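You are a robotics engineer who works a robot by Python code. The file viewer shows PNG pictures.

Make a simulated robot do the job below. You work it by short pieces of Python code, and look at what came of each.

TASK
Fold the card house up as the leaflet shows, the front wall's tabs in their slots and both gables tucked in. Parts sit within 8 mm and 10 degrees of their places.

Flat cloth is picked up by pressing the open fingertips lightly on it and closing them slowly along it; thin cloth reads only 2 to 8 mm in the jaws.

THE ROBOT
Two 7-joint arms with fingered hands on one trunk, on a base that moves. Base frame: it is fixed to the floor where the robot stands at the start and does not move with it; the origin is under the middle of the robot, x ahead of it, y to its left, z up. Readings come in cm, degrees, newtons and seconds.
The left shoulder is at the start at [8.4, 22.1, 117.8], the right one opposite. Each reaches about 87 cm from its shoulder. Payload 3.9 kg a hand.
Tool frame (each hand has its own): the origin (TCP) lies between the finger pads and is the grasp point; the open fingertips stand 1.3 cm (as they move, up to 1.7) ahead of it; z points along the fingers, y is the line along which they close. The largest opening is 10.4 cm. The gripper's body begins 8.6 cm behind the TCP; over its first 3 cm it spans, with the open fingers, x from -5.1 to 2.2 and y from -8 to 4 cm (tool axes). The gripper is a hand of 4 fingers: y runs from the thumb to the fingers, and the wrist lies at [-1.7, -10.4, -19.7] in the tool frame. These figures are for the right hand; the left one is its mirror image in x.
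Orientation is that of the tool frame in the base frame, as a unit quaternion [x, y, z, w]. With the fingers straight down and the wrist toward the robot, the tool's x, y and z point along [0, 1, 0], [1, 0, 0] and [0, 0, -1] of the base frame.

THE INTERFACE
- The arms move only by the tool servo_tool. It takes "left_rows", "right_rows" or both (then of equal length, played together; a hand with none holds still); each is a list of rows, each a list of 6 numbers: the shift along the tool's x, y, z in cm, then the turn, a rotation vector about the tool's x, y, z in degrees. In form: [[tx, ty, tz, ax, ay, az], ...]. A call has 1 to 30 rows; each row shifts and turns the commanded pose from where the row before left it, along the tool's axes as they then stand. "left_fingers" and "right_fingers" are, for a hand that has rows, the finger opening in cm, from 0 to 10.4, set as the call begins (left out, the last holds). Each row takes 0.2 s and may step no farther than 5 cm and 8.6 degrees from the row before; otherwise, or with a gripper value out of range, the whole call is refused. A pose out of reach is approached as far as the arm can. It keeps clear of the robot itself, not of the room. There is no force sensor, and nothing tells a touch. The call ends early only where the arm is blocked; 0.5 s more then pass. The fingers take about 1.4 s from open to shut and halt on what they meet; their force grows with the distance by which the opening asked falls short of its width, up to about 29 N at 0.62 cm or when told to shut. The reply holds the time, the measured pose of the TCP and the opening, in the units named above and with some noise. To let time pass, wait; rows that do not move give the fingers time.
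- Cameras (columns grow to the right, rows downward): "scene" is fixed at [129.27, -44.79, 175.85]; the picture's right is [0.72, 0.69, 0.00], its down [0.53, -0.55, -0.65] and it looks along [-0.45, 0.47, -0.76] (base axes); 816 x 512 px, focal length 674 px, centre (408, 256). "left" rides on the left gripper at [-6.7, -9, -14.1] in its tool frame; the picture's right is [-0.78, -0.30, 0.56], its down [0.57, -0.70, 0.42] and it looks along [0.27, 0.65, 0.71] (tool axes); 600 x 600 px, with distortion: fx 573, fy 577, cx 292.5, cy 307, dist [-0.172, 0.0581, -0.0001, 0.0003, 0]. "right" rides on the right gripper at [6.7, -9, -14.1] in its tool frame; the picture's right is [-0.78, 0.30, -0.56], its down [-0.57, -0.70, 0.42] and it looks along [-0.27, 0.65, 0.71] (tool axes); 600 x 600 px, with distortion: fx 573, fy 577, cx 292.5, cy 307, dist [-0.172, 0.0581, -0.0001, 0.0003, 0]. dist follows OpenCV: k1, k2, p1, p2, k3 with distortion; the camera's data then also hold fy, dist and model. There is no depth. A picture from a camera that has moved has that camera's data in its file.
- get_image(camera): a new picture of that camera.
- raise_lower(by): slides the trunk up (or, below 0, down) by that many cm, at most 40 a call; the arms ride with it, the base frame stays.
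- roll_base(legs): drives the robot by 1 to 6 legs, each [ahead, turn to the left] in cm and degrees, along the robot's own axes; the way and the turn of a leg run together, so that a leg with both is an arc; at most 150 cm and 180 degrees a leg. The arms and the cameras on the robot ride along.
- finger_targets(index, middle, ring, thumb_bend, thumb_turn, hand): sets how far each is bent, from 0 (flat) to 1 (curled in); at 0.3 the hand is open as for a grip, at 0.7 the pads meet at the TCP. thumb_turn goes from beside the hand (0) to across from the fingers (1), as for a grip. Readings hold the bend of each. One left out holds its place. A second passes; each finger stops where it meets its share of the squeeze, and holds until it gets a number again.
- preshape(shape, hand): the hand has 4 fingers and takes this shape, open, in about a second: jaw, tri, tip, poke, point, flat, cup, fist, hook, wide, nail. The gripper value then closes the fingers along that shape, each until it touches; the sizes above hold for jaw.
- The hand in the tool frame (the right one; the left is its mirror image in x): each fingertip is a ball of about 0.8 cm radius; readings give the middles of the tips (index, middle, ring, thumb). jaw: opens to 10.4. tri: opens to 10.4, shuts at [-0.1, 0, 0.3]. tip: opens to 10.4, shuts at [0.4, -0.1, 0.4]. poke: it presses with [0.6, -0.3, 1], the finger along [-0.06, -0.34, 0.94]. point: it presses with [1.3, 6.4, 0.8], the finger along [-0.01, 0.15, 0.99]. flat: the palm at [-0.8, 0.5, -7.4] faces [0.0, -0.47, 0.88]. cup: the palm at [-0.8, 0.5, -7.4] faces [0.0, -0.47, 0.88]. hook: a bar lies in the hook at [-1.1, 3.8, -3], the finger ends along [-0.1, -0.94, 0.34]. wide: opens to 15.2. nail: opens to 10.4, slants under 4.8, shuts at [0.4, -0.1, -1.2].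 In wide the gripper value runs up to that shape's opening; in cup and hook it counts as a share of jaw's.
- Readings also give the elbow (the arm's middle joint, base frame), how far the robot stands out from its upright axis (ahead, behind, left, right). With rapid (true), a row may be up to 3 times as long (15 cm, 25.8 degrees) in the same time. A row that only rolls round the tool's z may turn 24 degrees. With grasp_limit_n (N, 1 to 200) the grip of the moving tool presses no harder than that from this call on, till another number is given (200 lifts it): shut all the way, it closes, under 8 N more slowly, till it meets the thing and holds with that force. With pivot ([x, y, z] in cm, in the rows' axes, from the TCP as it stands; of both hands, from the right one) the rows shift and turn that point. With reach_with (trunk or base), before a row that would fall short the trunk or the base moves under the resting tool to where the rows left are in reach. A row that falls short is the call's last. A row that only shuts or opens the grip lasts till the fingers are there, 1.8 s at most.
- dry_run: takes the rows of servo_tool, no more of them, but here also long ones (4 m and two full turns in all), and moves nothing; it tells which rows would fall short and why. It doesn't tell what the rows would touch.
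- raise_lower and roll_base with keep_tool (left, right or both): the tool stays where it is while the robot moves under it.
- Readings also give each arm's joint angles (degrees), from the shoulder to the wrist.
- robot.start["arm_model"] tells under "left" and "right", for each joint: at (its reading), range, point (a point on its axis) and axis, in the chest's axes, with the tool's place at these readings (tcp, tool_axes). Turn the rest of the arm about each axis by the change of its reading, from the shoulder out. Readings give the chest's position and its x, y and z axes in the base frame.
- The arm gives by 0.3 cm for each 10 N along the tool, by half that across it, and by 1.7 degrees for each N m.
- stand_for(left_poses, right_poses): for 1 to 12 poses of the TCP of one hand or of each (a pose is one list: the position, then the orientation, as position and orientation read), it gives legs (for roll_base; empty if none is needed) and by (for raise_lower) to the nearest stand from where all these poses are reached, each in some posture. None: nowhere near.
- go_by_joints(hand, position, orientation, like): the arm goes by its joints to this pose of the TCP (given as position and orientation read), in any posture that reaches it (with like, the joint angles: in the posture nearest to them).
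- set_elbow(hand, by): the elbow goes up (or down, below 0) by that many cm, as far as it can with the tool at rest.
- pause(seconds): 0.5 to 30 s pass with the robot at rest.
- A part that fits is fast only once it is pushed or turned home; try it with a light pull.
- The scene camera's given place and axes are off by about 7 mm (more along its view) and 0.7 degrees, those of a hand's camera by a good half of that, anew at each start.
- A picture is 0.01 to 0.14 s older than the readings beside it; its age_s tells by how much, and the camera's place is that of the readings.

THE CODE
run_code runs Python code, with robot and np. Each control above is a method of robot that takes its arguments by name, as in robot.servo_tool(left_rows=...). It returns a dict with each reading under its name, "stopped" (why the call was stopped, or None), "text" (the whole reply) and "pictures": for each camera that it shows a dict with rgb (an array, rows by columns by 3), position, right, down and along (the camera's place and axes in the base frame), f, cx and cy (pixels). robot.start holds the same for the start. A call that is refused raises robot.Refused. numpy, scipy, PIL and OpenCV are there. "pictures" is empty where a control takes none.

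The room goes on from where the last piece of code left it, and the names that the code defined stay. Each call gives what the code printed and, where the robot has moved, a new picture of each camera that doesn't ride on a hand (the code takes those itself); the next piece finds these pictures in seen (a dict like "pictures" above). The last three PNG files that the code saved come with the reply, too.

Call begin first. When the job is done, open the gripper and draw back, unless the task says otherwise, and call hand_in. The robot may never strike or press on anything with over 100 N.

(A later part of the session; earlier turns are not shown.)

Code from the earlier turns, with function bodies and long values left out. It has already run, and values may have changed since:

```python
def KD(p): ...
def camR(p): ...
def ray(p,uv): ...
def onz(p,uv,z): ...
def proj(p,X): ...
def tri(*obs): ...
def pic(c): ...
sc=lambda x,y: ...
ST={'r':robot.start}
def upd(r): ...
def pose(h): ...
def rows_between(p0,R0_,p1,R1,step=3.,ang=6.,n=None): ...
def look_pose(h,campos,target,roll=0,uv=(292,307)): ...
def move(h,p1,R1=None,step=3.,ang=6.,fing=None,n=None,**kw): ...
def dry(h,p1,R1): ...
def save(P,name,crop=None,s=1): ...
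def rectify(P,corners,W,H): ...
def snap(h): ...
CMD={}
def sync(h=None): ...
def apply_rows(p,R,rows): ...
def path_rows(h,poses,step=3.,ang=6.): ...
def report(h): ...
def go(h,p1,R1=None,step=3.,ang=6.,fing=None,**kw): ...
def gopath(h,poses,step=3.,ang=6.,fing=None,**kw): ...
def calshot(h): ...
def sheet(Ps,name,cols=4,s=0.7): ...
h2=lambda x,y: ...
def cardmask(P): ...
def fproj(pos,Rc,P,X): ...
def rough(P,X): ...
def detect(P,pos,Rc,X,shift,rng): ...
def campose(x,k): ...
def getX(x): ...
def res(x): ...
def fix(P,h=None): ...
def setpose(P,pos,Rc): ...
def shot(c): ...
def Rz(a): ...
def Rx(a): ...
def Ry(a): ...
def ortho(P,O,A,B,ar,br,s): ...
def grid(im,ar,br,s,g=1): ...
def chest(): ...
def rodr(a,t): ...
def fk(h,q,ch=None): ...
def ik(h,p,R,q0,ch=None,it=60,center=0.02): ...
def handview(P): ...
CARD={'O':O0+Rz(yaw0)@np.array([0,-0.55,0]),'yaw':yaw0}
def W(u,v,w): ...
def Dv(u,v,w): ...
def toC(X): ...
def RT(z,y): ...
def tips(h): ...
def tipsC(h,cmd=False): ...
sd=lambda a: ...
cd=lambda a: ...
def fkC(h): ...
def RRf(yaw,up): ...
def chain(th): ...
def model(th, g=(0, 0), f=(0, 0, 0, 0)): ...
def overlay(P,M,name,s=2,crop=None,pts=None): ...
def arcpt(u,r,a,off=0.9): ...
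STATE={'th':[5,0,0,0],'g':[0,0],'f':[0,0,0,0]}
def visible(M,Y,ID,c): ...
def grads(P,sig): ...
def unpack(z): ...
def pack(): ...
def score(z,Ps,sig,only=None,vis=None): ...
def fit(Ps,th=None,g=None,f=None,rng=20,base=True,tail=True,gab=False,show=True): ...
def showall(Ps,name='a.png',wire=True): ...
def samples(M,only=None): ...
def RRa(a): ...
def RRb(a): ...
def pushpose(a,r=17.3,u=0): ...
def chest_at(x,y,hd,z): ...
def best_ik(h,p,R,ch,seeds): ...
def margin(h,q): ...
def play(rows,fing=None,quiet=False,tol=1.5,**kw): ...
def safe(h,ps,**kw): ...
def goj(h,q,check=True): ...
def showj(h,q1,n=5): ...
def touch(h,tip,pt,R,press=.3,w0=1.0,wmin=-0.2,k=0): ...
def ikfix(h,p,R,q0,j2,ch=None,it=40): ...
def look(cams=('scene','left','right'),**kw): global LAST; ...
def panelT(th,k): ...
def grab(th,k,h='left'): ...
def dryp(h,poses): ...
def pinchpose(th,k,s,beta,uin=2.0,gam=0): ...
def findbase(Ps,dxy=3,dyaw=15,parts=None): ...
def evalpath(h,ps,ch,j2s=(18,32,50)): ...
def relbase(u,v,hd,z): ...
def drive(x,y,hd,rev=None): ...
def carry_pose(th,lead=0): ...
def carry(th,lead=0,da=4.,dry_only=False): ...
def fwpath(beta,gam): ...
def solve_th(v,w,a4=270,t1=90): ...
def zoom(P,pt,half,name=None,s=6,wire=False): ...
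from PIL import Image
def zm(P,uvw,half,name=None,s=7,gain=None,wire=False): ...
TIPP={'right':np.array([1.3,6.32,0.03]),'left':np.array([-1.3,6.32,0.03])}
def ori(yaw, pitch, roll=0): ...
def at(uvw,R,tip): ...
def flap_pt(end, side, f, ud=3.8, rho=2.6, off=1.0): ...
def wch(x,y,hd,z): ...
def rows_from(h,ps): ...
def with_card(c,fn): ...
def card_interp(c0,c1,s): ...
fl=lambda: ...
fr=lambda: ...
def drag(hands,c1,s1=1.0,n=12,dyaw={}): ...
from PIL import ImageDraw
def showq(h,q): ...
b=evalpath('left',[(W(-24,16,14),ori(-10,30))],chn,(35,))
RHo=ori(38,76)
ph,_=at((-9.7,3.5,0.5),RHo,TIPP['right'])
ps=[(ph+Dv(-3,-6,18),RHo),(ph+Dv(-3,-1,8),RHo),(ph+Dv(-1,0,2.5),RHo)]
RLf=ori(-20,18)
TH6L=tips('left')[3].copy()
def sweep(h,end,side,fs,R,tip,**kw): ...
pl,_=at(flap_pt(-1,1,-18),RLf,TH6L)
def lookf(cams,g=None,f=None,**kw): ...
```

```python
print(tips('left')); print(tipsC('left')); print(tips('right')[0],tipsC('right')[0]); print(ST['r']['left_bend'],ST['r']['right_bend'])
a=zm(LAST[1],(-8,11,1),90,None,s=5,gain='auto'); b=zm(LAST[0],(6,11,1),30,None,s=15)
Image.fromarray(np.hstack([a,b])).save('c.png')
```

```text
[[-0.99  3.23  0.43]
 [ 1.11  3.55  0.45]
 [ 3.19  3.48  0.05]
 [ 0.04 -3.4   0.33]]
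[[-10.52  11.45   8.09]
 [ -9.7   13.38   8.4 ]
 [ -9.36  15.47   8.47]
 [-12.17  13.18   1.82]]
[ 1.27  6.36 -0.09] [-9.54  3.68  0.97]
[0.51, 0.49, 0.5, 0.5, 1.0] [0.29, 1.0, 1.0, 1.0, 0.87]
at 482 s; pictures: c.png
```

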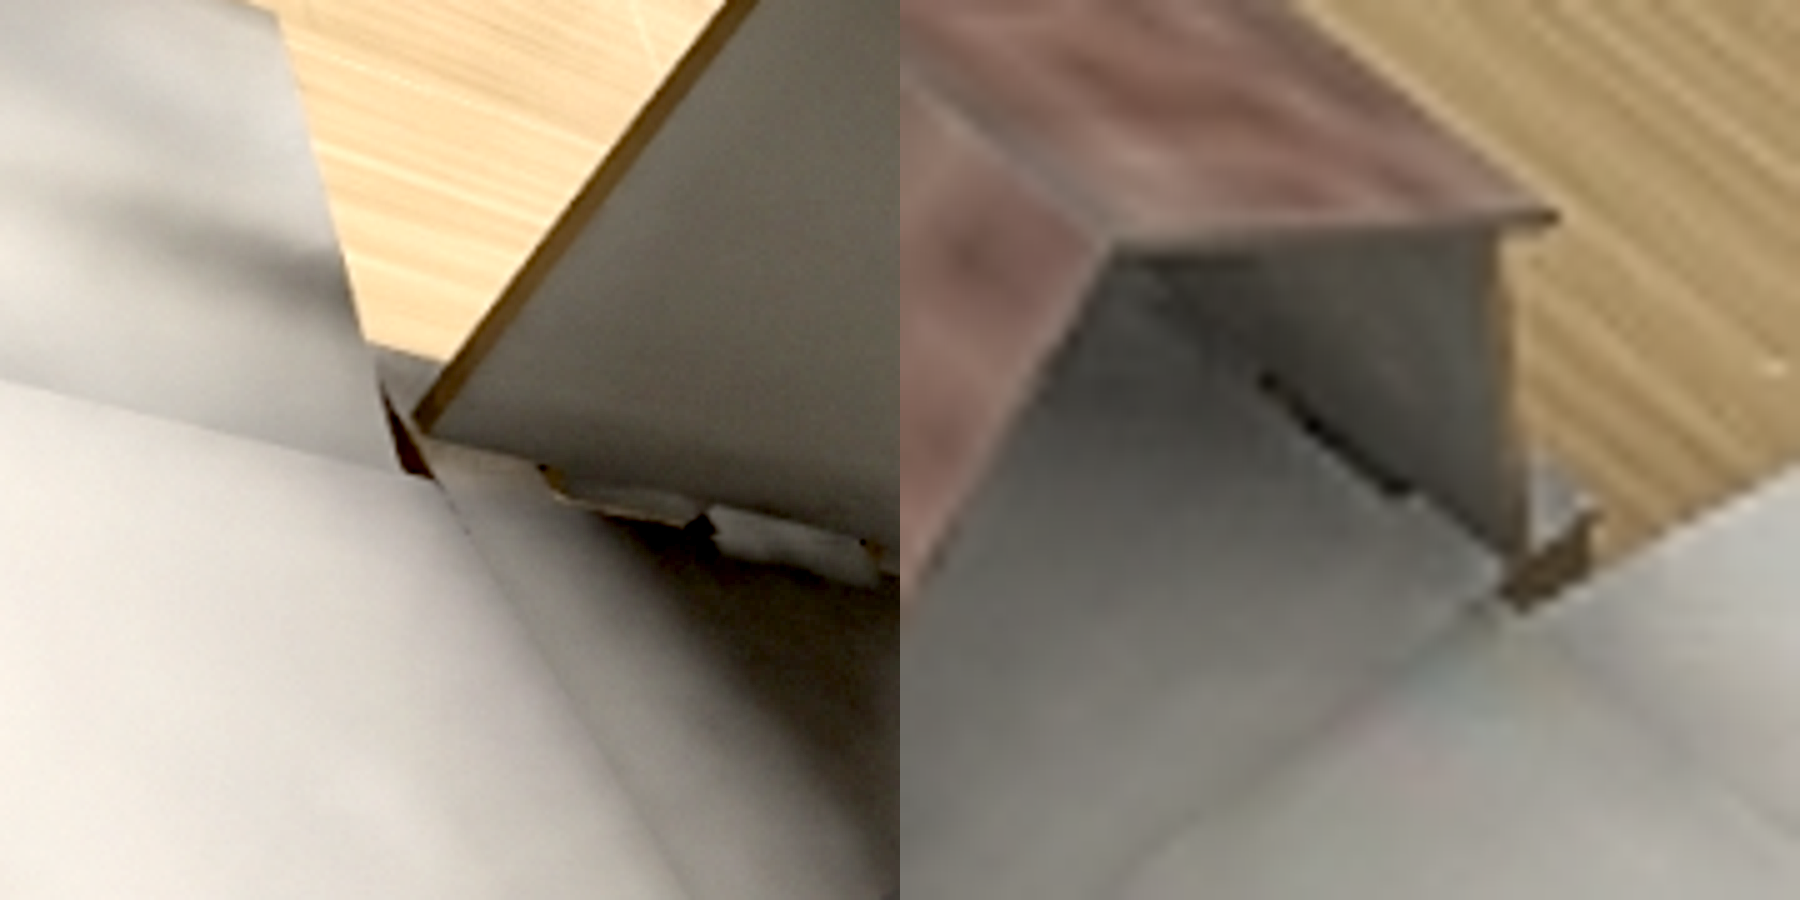

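```python
report('right'); report('left')
p,R=CMD['left']; go('left',p+Dv(-0.9,0,0),R,step=0.4,quiet=True)
report('left'); report('right')
print(tips('left')); print(tipsC('left')); print(tipsC('right')[0])
CARD['O']=np.array([61.76,-5.84,85.3]); STATE['th']=np.array([96,43,81,55.]); STATE['g']=np.zeros(2); STATE['f']=np.array([3,50,3,3.])
Ps=[shot('right'),shot('left')]; showall(Ps,'a.png')
```

```text
right at [47.99 -6.61 84.51] meas-cmd [0.01 0.09 0.46] rot [ 0.93 -0.84  0.05] w 9.62 J [3, 17, -58, 112, -30, -66, 56] t 481.6
left at [50.52  7.26 90.46] meas-cmd [-0.12  0.04 -0.01] rot [ 0.25 -0.12  0.05] w 5.22 J [-8, 23, -15, 85, -24, 51, 45] t 481.6
left at [49.62  7.22 90.53] meas-cmd [-0.12 -0.03  0.06] rot [ 0.21 -0.23 -0.06] w 6.03 J [-9, 22, -14, 86, -25, 52, 46] t 483.0
right at [47.98 -6.62 84.49] meas-cmd [-0.    0.08  0.44] rot [ 0.76 -0.63  0.1 ] w 9.62 J [3, 17, -58, 112, -29, -66, 56] t 483.0
[[-1.06  3.77  0.37]
 [ 1.1   3.82  0.44]
 [ 3.31  3.78  0.14]
 [-0.01 -4.    0.34]]
[[-11.35  11.27   8.7 ]
 [-10.53  13.27   8.74]
 [-10.05  15.45   8.8 ]
 [-13.25  13.12   1.32]]
[-9.68  3.55  0.83]
at 483 s; pictures: scene, a.png
```

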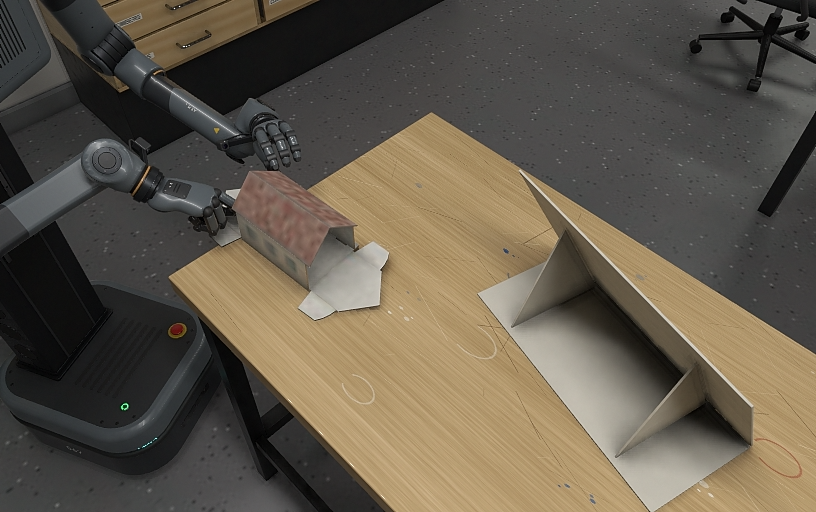

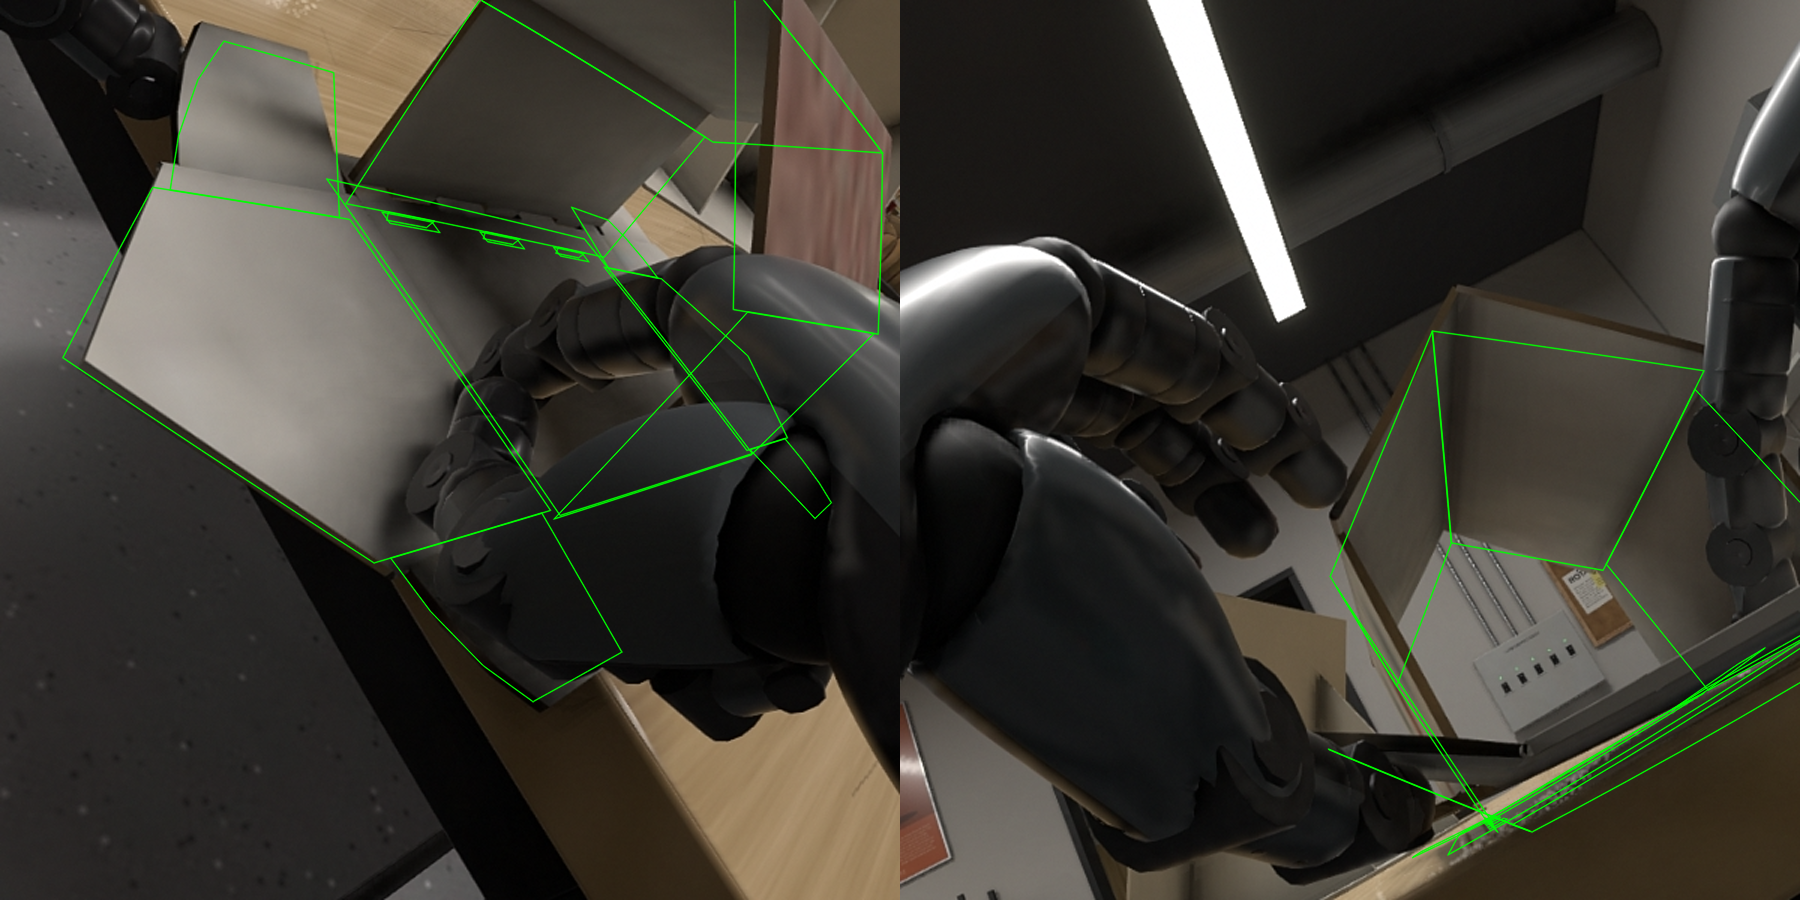

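```python
ps=[at(flap_pt(-1,1,f,ud=4.4),RLf,TH6L) for f in (45,30,15,0,-18)]
gopath('left',ps,step=1.0,quiet=True)
p,R=CMD['left']; go('left',p+Dv(-4,2,-0.3),R,quiet=True)
p,R=CMD['right']; gopath('right',[(p+Dv(0,0,0.4),R),(p+Dv(-0.8,0,2.5),R)],step=0.8,quiet=True)
STATE['f']=np.array([3,10,3,3.])
Ps=[shot('scene'),shot('right')]; findbase(Ps,1.5,6)
lookf(('scene','right'))
```

```text
base [61.76 -5.09  1.16] 92.46928850446758
FIT O [61.8 -5.6 85.3] yaw 0.1 th [97.4 40.9 81.9 53.8] cum [ 97.4 138.3 220.2 274. ] g [0. 4.] f [ 6. 12.  7.  4.] tip [11.3   0.15] score 201
at 488 s; pictures: scene, a.png
```

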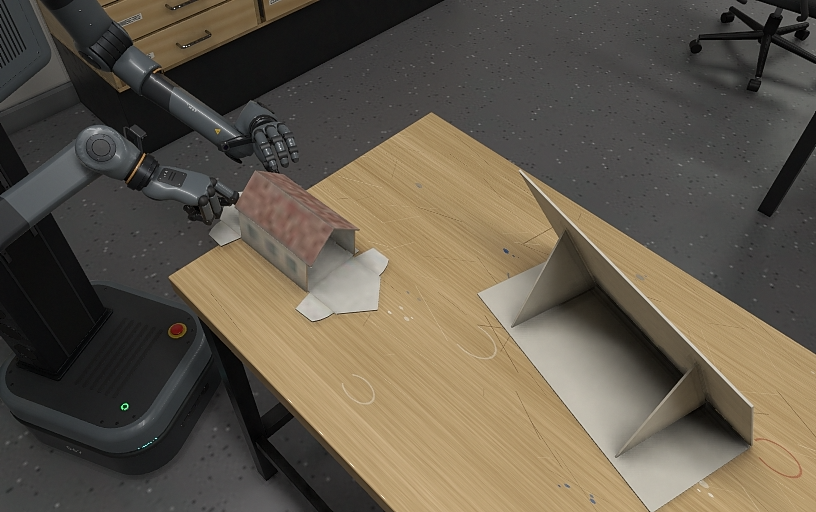

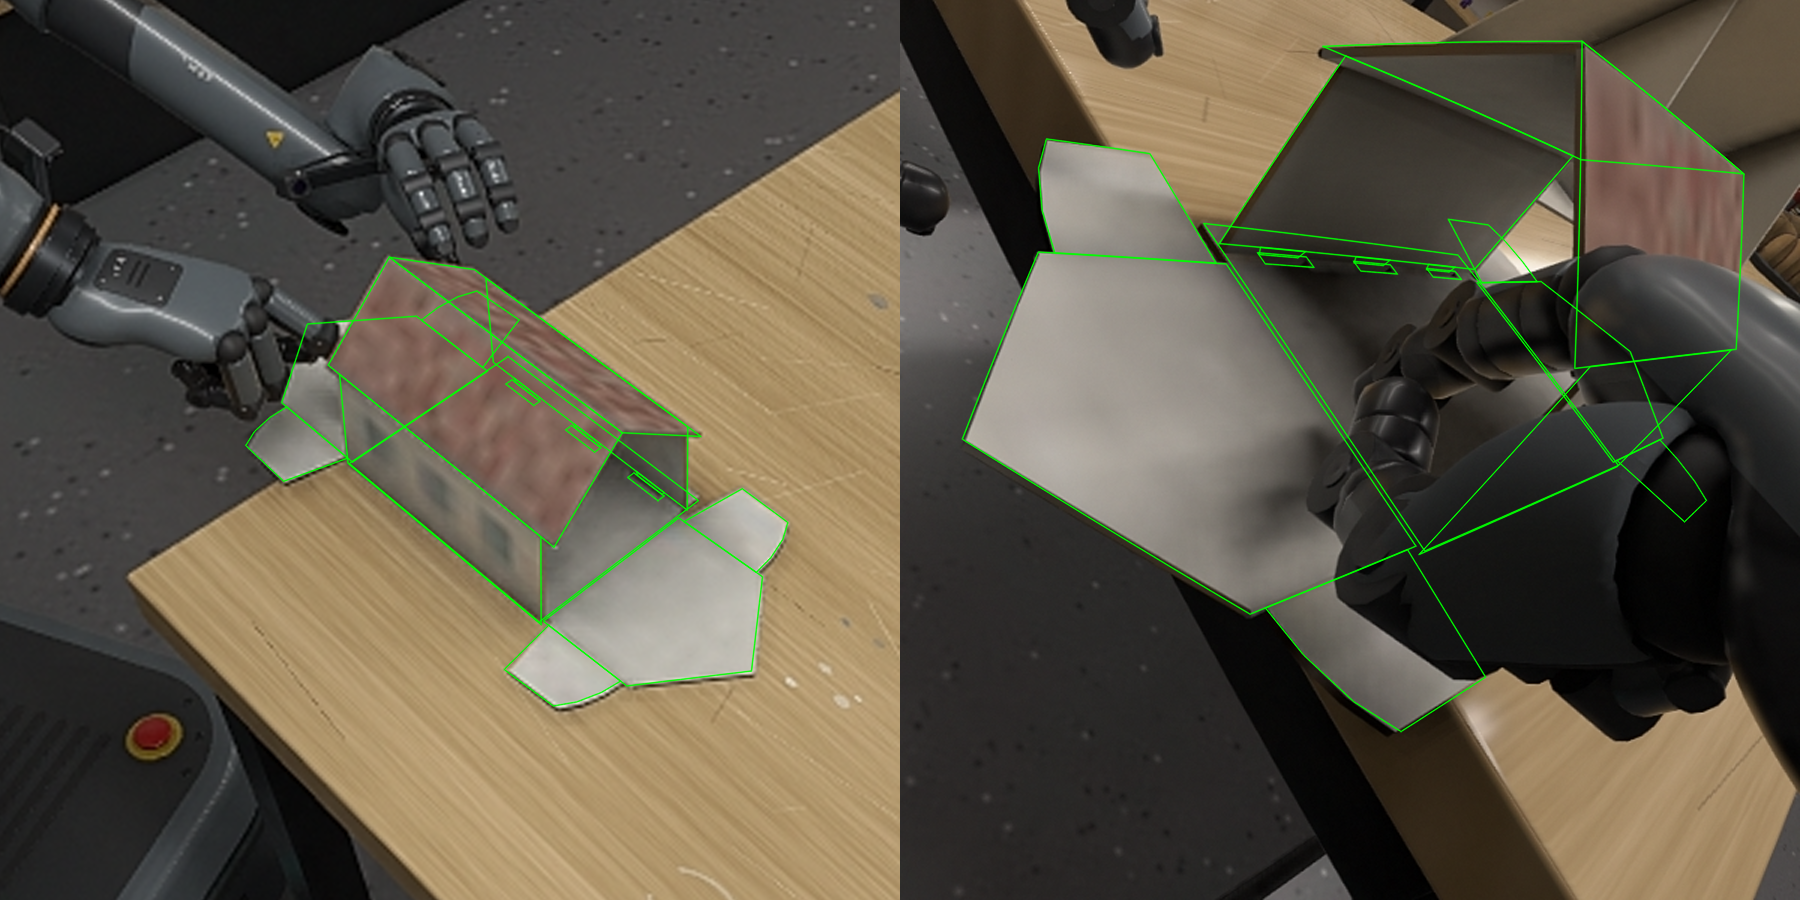

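```python
RHo=ori(25,74)
ph,_=at((-9.7,6.0,0.5),RHo,TIPP['right'])
safe('right',[(ph+Dv(-1,0,2.3),RHo),(ph+Dv(-0.2,0,0.9),RHo)],step=1.5)
upd(robot.finger_targets(index=0.05,middle=0.05,ring=0.05,hand='left')); print(tips('left'))
touch('right',TIPP['right'],(-9.7,6.0),RHo,0.5,1.0); report('right')
TH6L=tips('left')[3].copy(); RLf=ori(-25,15)
pl,_=at(flap_pt(-1,1,-10,ud=3.4),RLf,TH6L)
gopath('left',[(pl+Dv(-3,1,-0.2),RLf),(pl,RLf)],step=1.5,quiet=True); print(tipsC('left'))
sweep('left',-1,1,np.arange(0,61,10),RLf,TH6L,ud=3.4); report('right')
STATE['f']=np.array([6,60,5,5.]); Ps=[shot('right'),shot('left')]; showall(Ps,'a.png')
```

```text
right at [47.02 -3.38 85.03] meas-cmd [ 0.08 -0.01  0.04] rot [0.12 0.11 0.35] w 0.0 J [11, 10, -65, 104, -35, -78, 70] t 489.0
[[-1.19  5.81  0.22]
 [ 1.06  5.66  0.36]
 [ 3.44  5.83 -0.05]
 [-0.08 -3.9   0.32]]
['1.00:1.06', '0.85:0.87', '0.70:0.72', '0.55:0.75', '0.40:0.70', '0.25:0.63', '0.10:0.67'] [ 1.26  6.44 -0.06]
right at [47.14 -3.2  84.1 ] meas-cmd [0.   0.17 0.41] rot [ 0.28 -0.27  0.35] w 0.0 J [11, 11, -65, 102, -36, -76, 72] t 494.6
[[-11.44  11.02  11.1 ]
 [ -9.73  13.21  11.96]
 [ -8.99  15.82  10.89]
 [-11.85  13.05  -1.73]]
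left at [50.53  6.75 90.7 ] meas-cmd [ 0.05 -0.13  0.05] rot [ 0.03 -0.12  0.15] w 11.6 J [-6, 23, -16, 82, -23, 56, 45] t 497.8
right at [47.21 -3.3  84.03] meas-cmd [0.07 0.07 0.34] rot [ 0.44 -0.31 -0.11] w 9.59 J [11, 11, -65, 102, -36, -76, 72] t 497.8
at 498 s; pictures: scene, a.png
```

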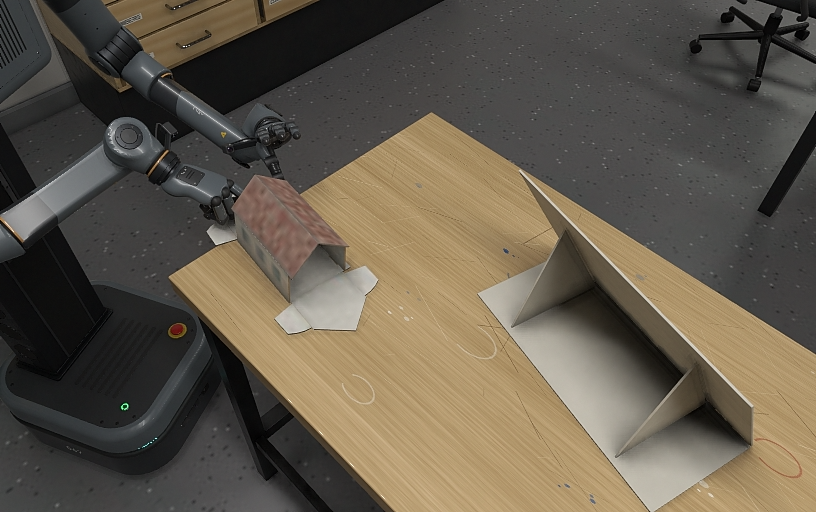

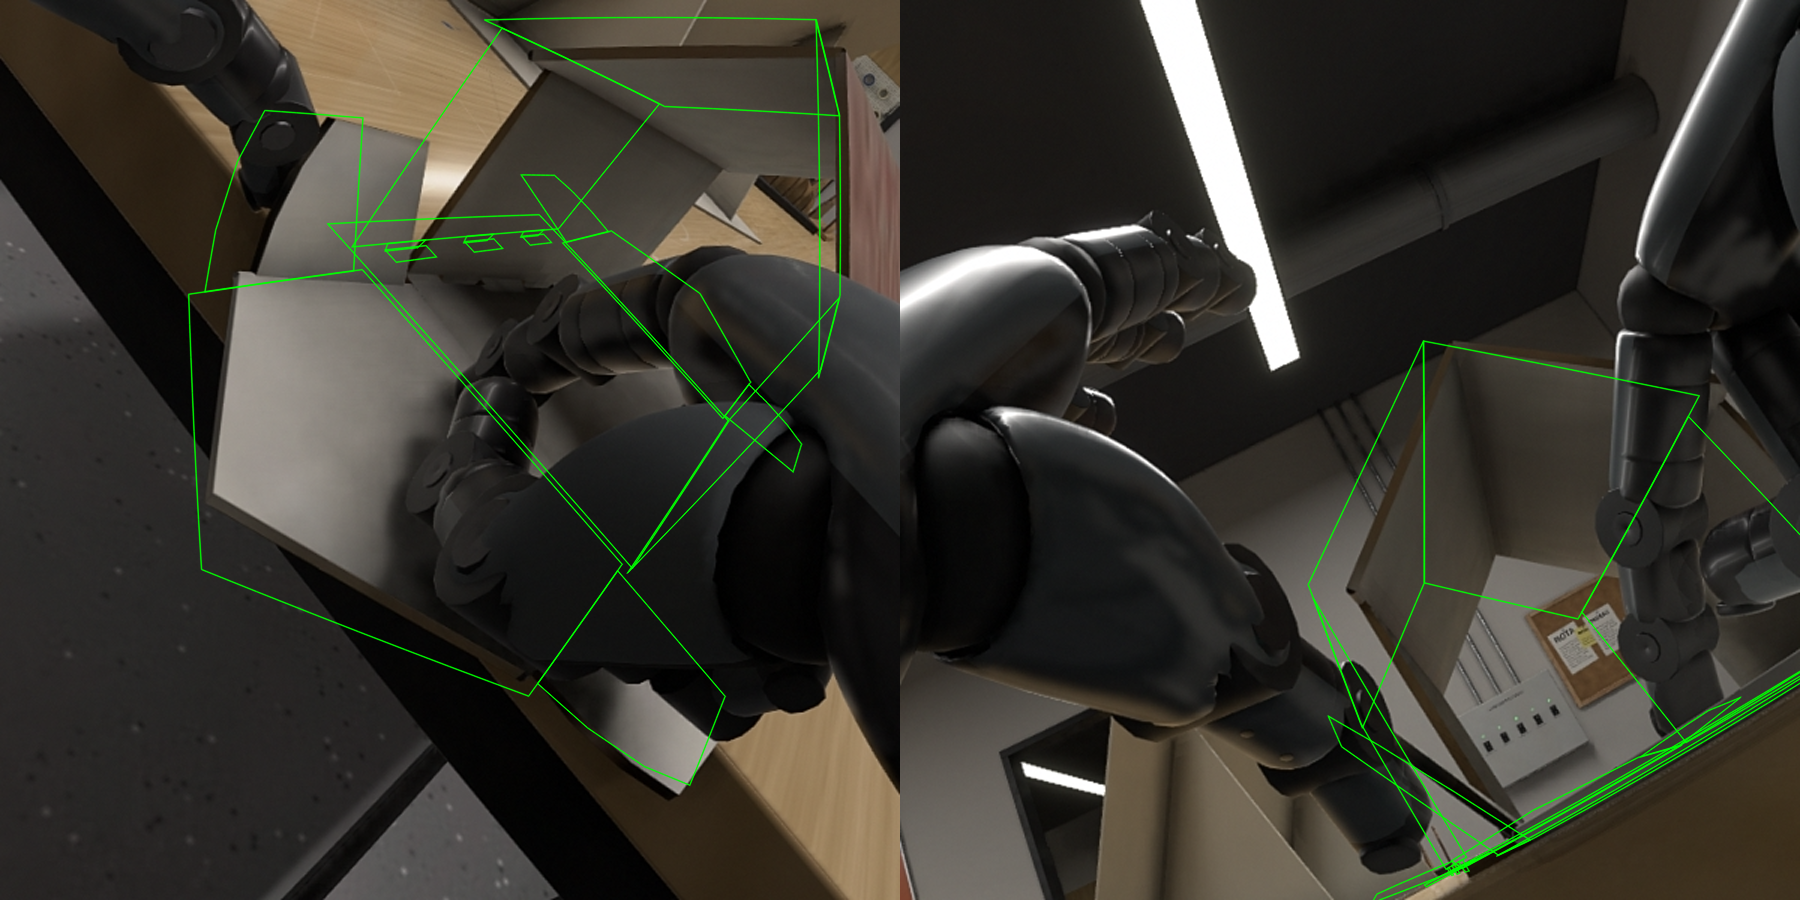

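```python
ps=[at(flap_pt(-1,1,f,ud=3.4),RLf,TH6L) for f in (50,35,20)]
gopath('left',ps,step=1.0,quiet=True)
p,R=CMD['left']; go('left',p+Dv(-2.5,2,0),R,quiet=True)
STATE['f']=np.array([6,30,5,5.])
# guess: swivel about the holding finger
hp=W(-9.7,6,0); CARD['yaw']=-12.0; CARD['O']=hp-Rz(-12.0)@np.array([-9.7,6,0])
Ps=[shot('scene'),shot('right')]; findbase(Ps,1.5,6)
lookf(('scene','right')); print(tipsC('right')[0])
```

```text
base [61.84 -7.5  -9.  ] 91.74223840732196
FIT O [61.4  -7.58 85.3 ] yaw -8.4 th [95.3 44.3 80.3 54. ] cum [ 95.3 139.5 219.8 273.8] g [1. 1.] f [ 5. 38.  5.  4.] tip [11.2   0.09] score 200
[-10.53   6.41   0.52]
at 500 s; pictures: scene, a.png
```

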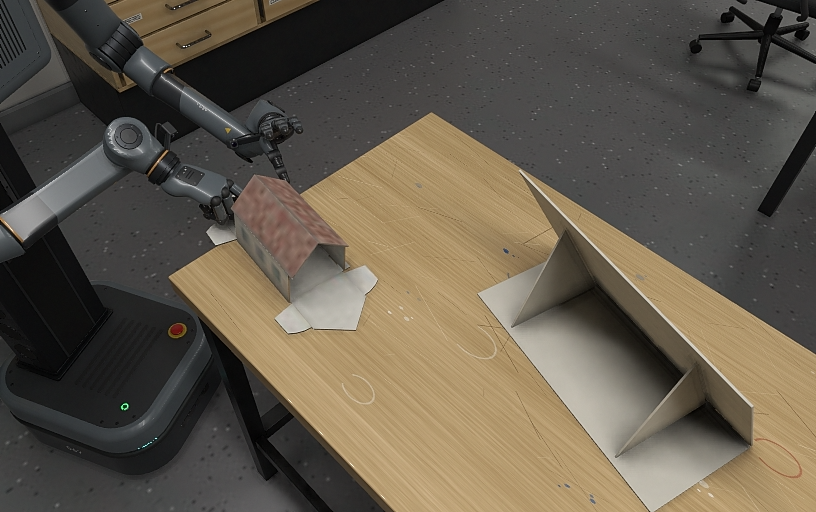

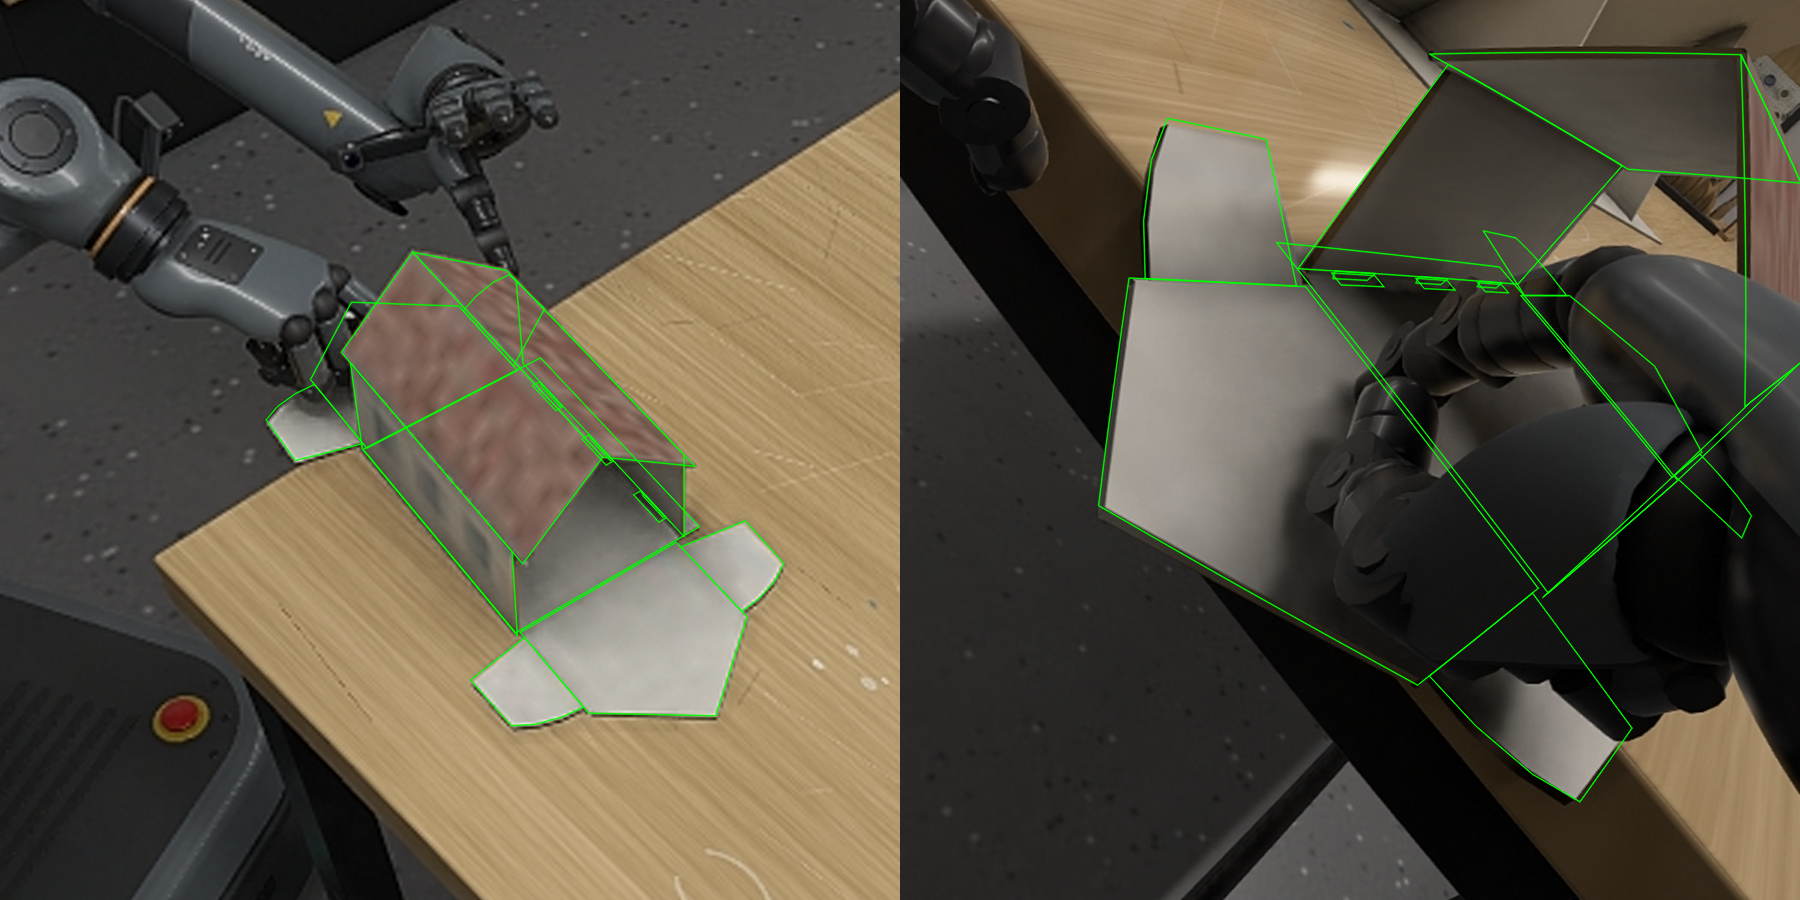

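```python
def mark(P,pts,name=None,s=2,crop=None,cols=None):
    im=Image.fromarray(P['rgb']); im=im.resize((im.width*s,im.height*s),Image.BICUBIC)
    a=(np.clip(np.asarray(im)/255.,0,1)**0.55*255).astype(np.uint8); im=Image.fromarray(a); d=ImageDraw.Draw(im)
    for i,pt in enumerate(pts):
        q=(np.array(proj(P,pt)).ravel()+0.5)*s; d.ellipse([q[0]-3,q[1]-3,q[0]+3,q[1]+3],fill=(cols[i] if cols else 'red'))
    if crop: im=im.crop([c*s for c in crop])
    if name: im.save(name)
    return im
p,R=pose('left'); t=tips('left')[3]
pts=[p+R@(t+np.array([0,0,-k])) for k in range(0,8)]+[p+R@(t+np.array([0,k,0])) for k in (1,2)]+[p+R@(t+np.array([k,0,0])) for k in (1,2)]
cols=['red']*8+['lime']*2+['cyan']*2
a=mark(LAST[1],pts,None,4,(0,0,220,220),cols)
PL=shot('left'); b=mark(PL,pts,None,2,(60,160,500,600),cols)
Image.fromarray(np.hstack([np.asarray(a),np.asarray(b)])).save('c.png')
```

```text
at 500 s; pictures: c.png
```

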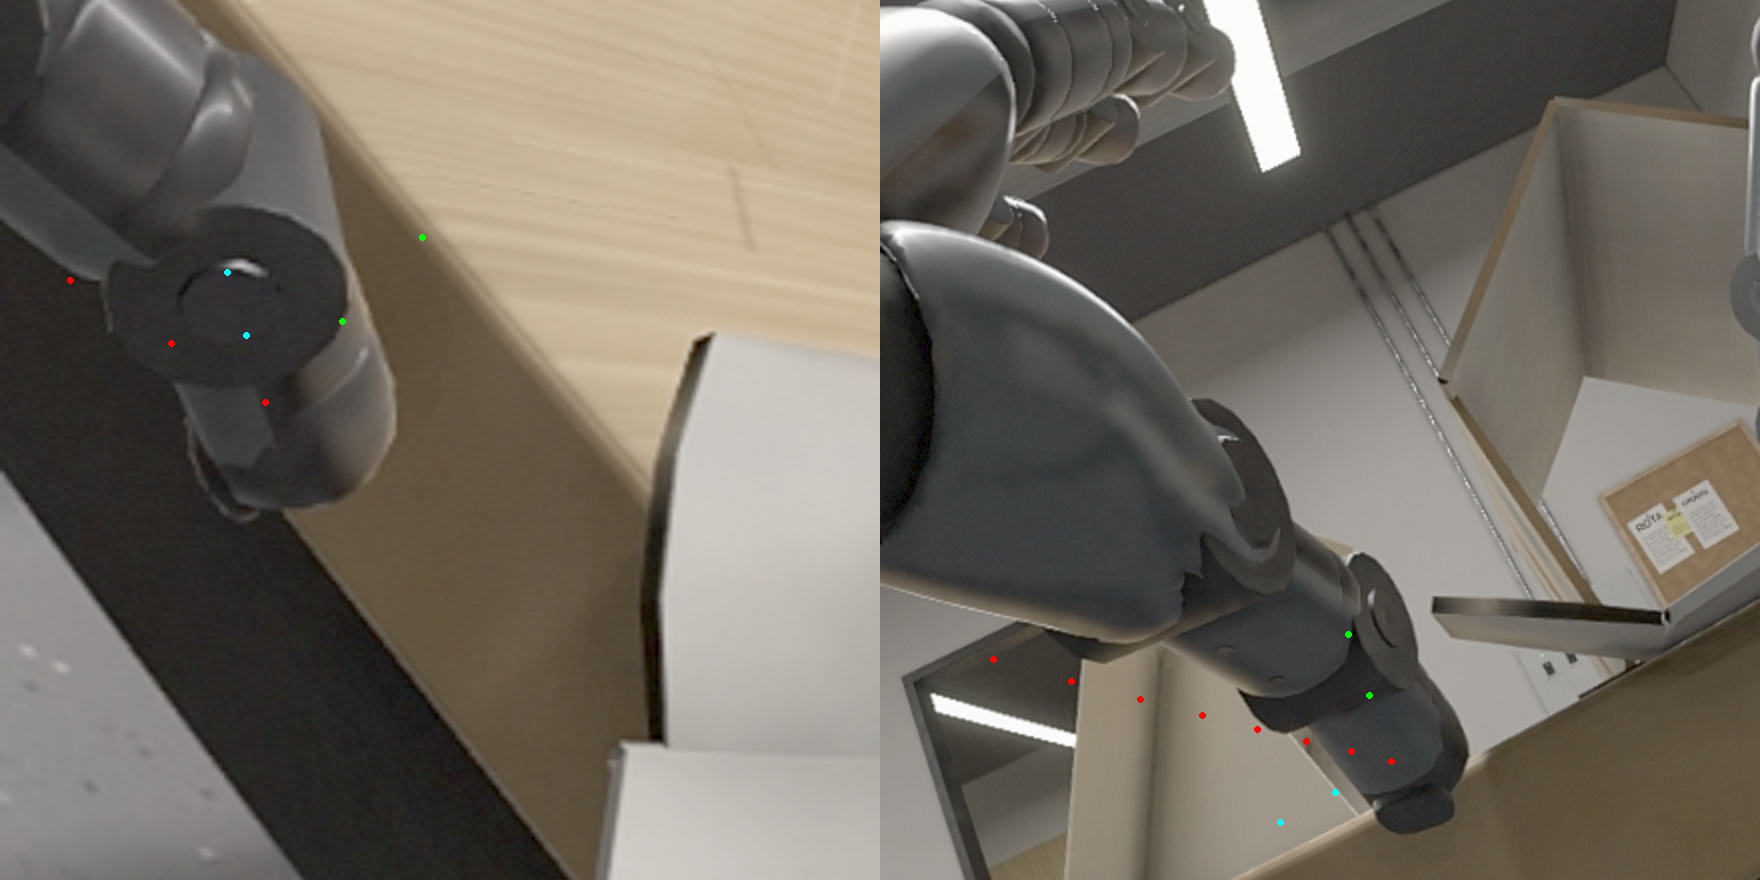

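```python
upd(robot.finger_targets(thumb_bend=0.66,hand='left')); TL=tips('left')[3].copy(); print(TL)
RLf=ori(-30,6)
kw=dict(ud=2.9,rho=2.9)
pl,_=at(flap_pt(-1,1,34,**kw),RLf,TL)
ps=[(pl+Dv(-3.5,3,0.3),RLf),(pl+Dv(0,1.5,0.2),RLf),(pl,RLf)]
safe('left',ps,step=1.5); print(tipsC('left')[3])
sweep('left',-1,1,np.arange(42,83,8),RLf,TL,**kw); report('right')
lookf(('scene','right'),f=[5,82,5,4])
```

```text
[-0.02 -3.37  0.64]
left at [51.74  7.71 89.36] meas-cmd [-0.12 -0.1  -0.03] rot [ 0.11 -0.34  0.29] w 11.12 J [10, 23, -22, 55, -16, 81, 46] t 503.8
[-11.56  13.49   0.65]
left at [51.68  6.25 91.22] meas-cmd [ 0.05 -0.   -0.11] rot [ 0.29 -0.15  0.04] w 11.7 J [7, 23, -21, 63, -18, 76, 47] t 505.3
right at [47.08 -3.33 84.04] meas-cmd [-0.06  0.04  0.35] rot [ 0.46 -0.48  0.04] w 9.6 J [11, 11, -65, 102, -36, -76, 72] t 505.3
FIT O [61.39 -7.59 85.3 ] yaw -8.5 th [95.4 43.8 80.8 53.6] cum [ 95.4 139.2 220.1 273.7] g [1. 1.] f [ 4. 81.  5.  4.] tip [11.19  0.1 ] score 200
at 505 s; pictures: scene, a.png
```

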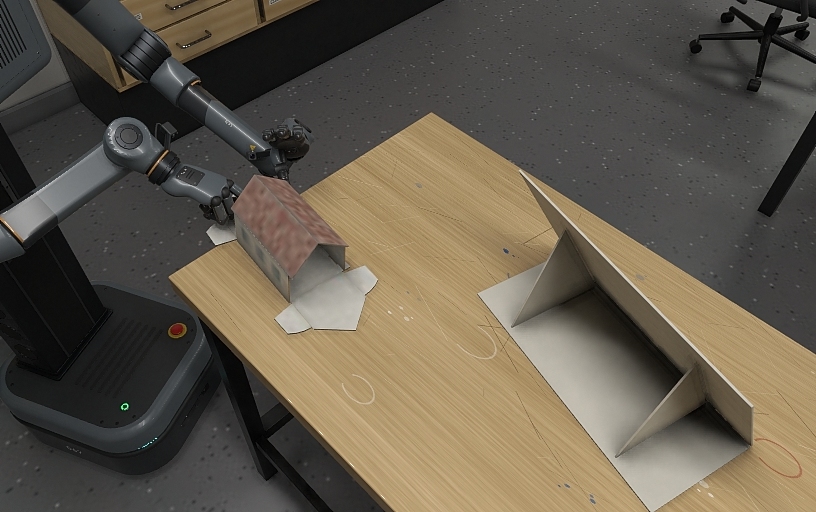

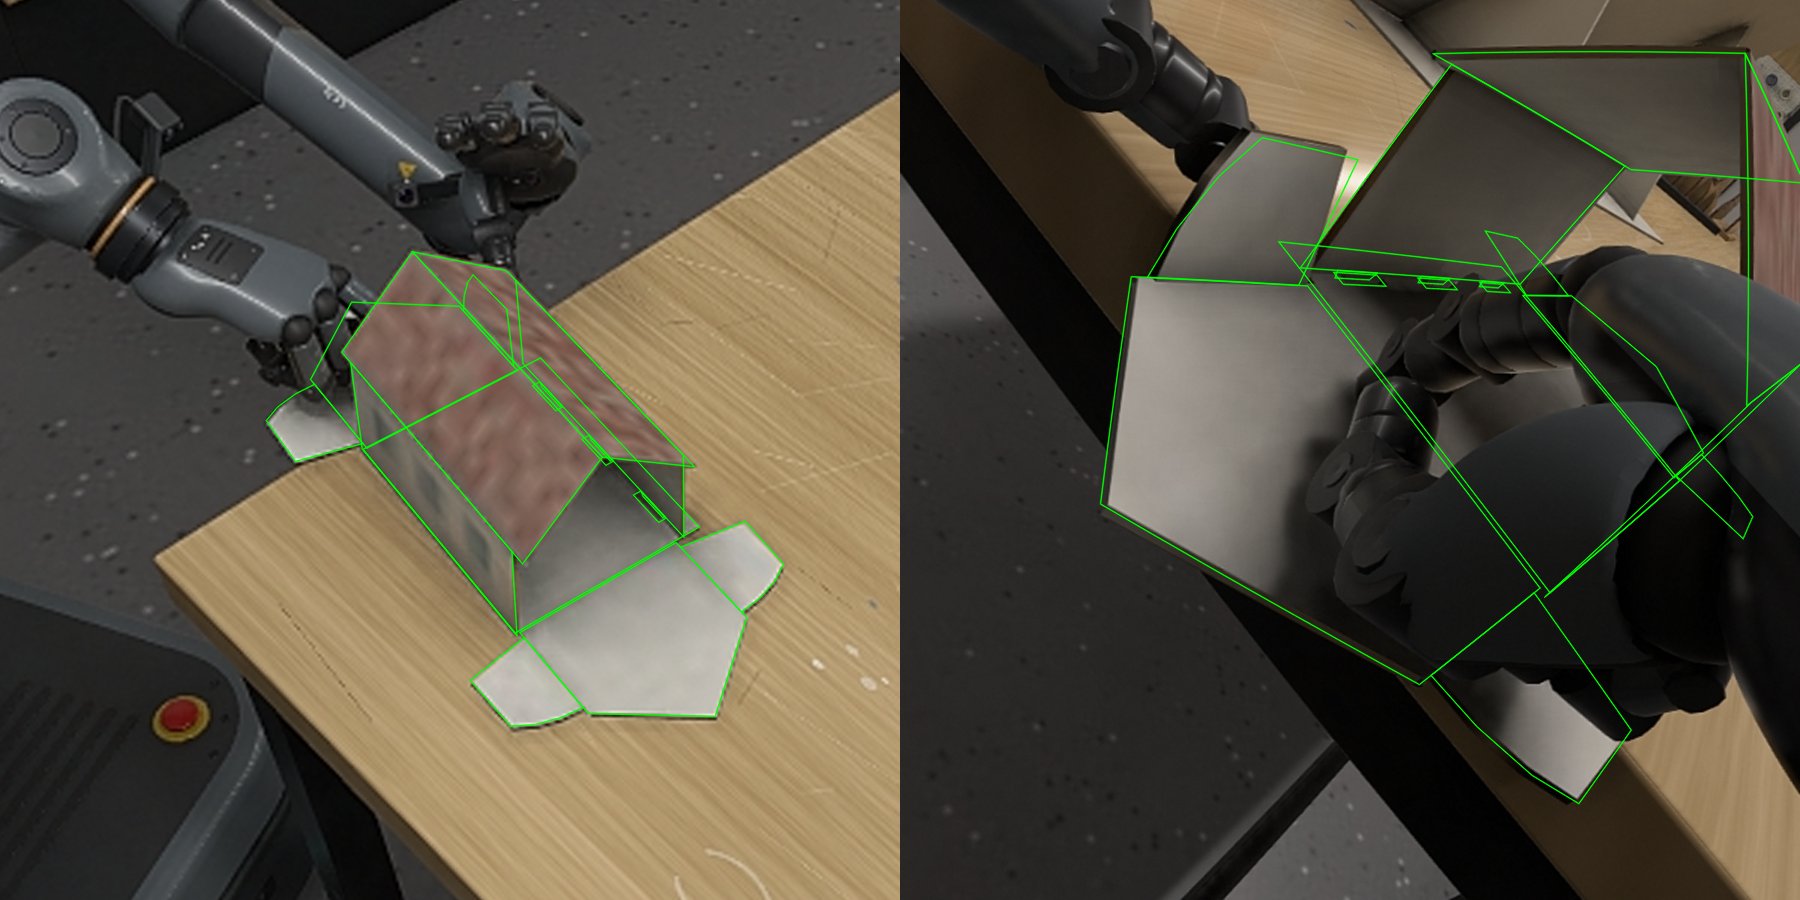

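```python
print(tips('left')[3],tipsC('left')[3])
sweep('left',-1,1,np.arange(88,111,7),RLf,TL,**kw); report('right')
def flapfit(P,nm,lo,hi,step=2,name=None,half=110,s=4,angs=None):
    # overlay candidate outlines of one flap
    i=['fNb','fNf','fFb','fFf'].index(nm)
    M=model(STATE['th'],STATE['g'],STATE['f']); c=np.mean(M[nm],0)
    q=np.array(proj(P,W(*c))).ravel(); x0,y0=int(q[0]-half),int(q[1]-half)
    im=Image.fromarray(P['rgb']).crop((x0,y0,x0+2*half,y0+2*half)).resize((2*half*s,2*half*s),Image.BICUBIC)
    im=Image.fromarray((np.clip(np.asarray(im)/255.,0,1)**0.7*255).astype(np.uint8)); d=ImageDraw.Draw(im)
    for a in np.arange(lo,hi+1,step):
        f=np.array(STATE['f'],float); f[i]=a; pts=np.array(model(STATE['th'],STATE['g'],f)[nm])
        for k in (1,2):
            qq=(np.array(proj(P,W(*pts[k]))).ravel()-[x0,y0]+0.5)*s
            d.ellipse([qq[0]-2,qq[1]-2,qq[0]+2,qq[1]+2],fill='red'); d.text((qq[0]+4,qq[1]-10),str(int(a)),fill='yellow')
    for k in (0,5):
        qq=(np.array(proj(P,W(*pts[k]))).ravel()-[x0,y0]+0.5)*s; d.ellipse([qq[0]-3,qq[1]-3,qq[0]+3,qq[1]+3],fill='cyan')
    if name: im.save(name)
    return np.asarray(im)
STATE['f']=np.array([4,90,5,4.])
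a=flapfit(shot('right'),'fNf',50,130,10)
sweep('left',-1,1,np.arange(100,49,-10),RLf,TL,**kw)
b=flapfit(shot('right'),'fNf',50,130,10)
Image.fromarray(np.hstack([a,b])).save('c.png')
```

```text
[ 0.05 -4.04  0.59] [-11.47  12.24   1.84]
left at [51.49  4.86 91.51] meas-cmd [ 0.06 -0.02 -0.16] rot [ 0.41 -0.2   0.29] w 11.64 J [5, 23, -21, 67, -18, 74, 47] t 506.5
right at [47.07 -3.32 84.09] meas-cmd [-0.07  0.05  0.4 ] rot [ 0.52 -0.38  0.05] w 9.6 J [11, 11, -65, 102, -36, -76, 72] t 506.5
left at [51.78  7.33 90.19] meas-cmd [-0.04 -0.15  0.01] rot [ 0.15 -0.23  0.19] w 11.49 J [10, 23, -21, 58, -16, 79, 47] t 508.1
at 508 s; pictures: scene, c.png
```

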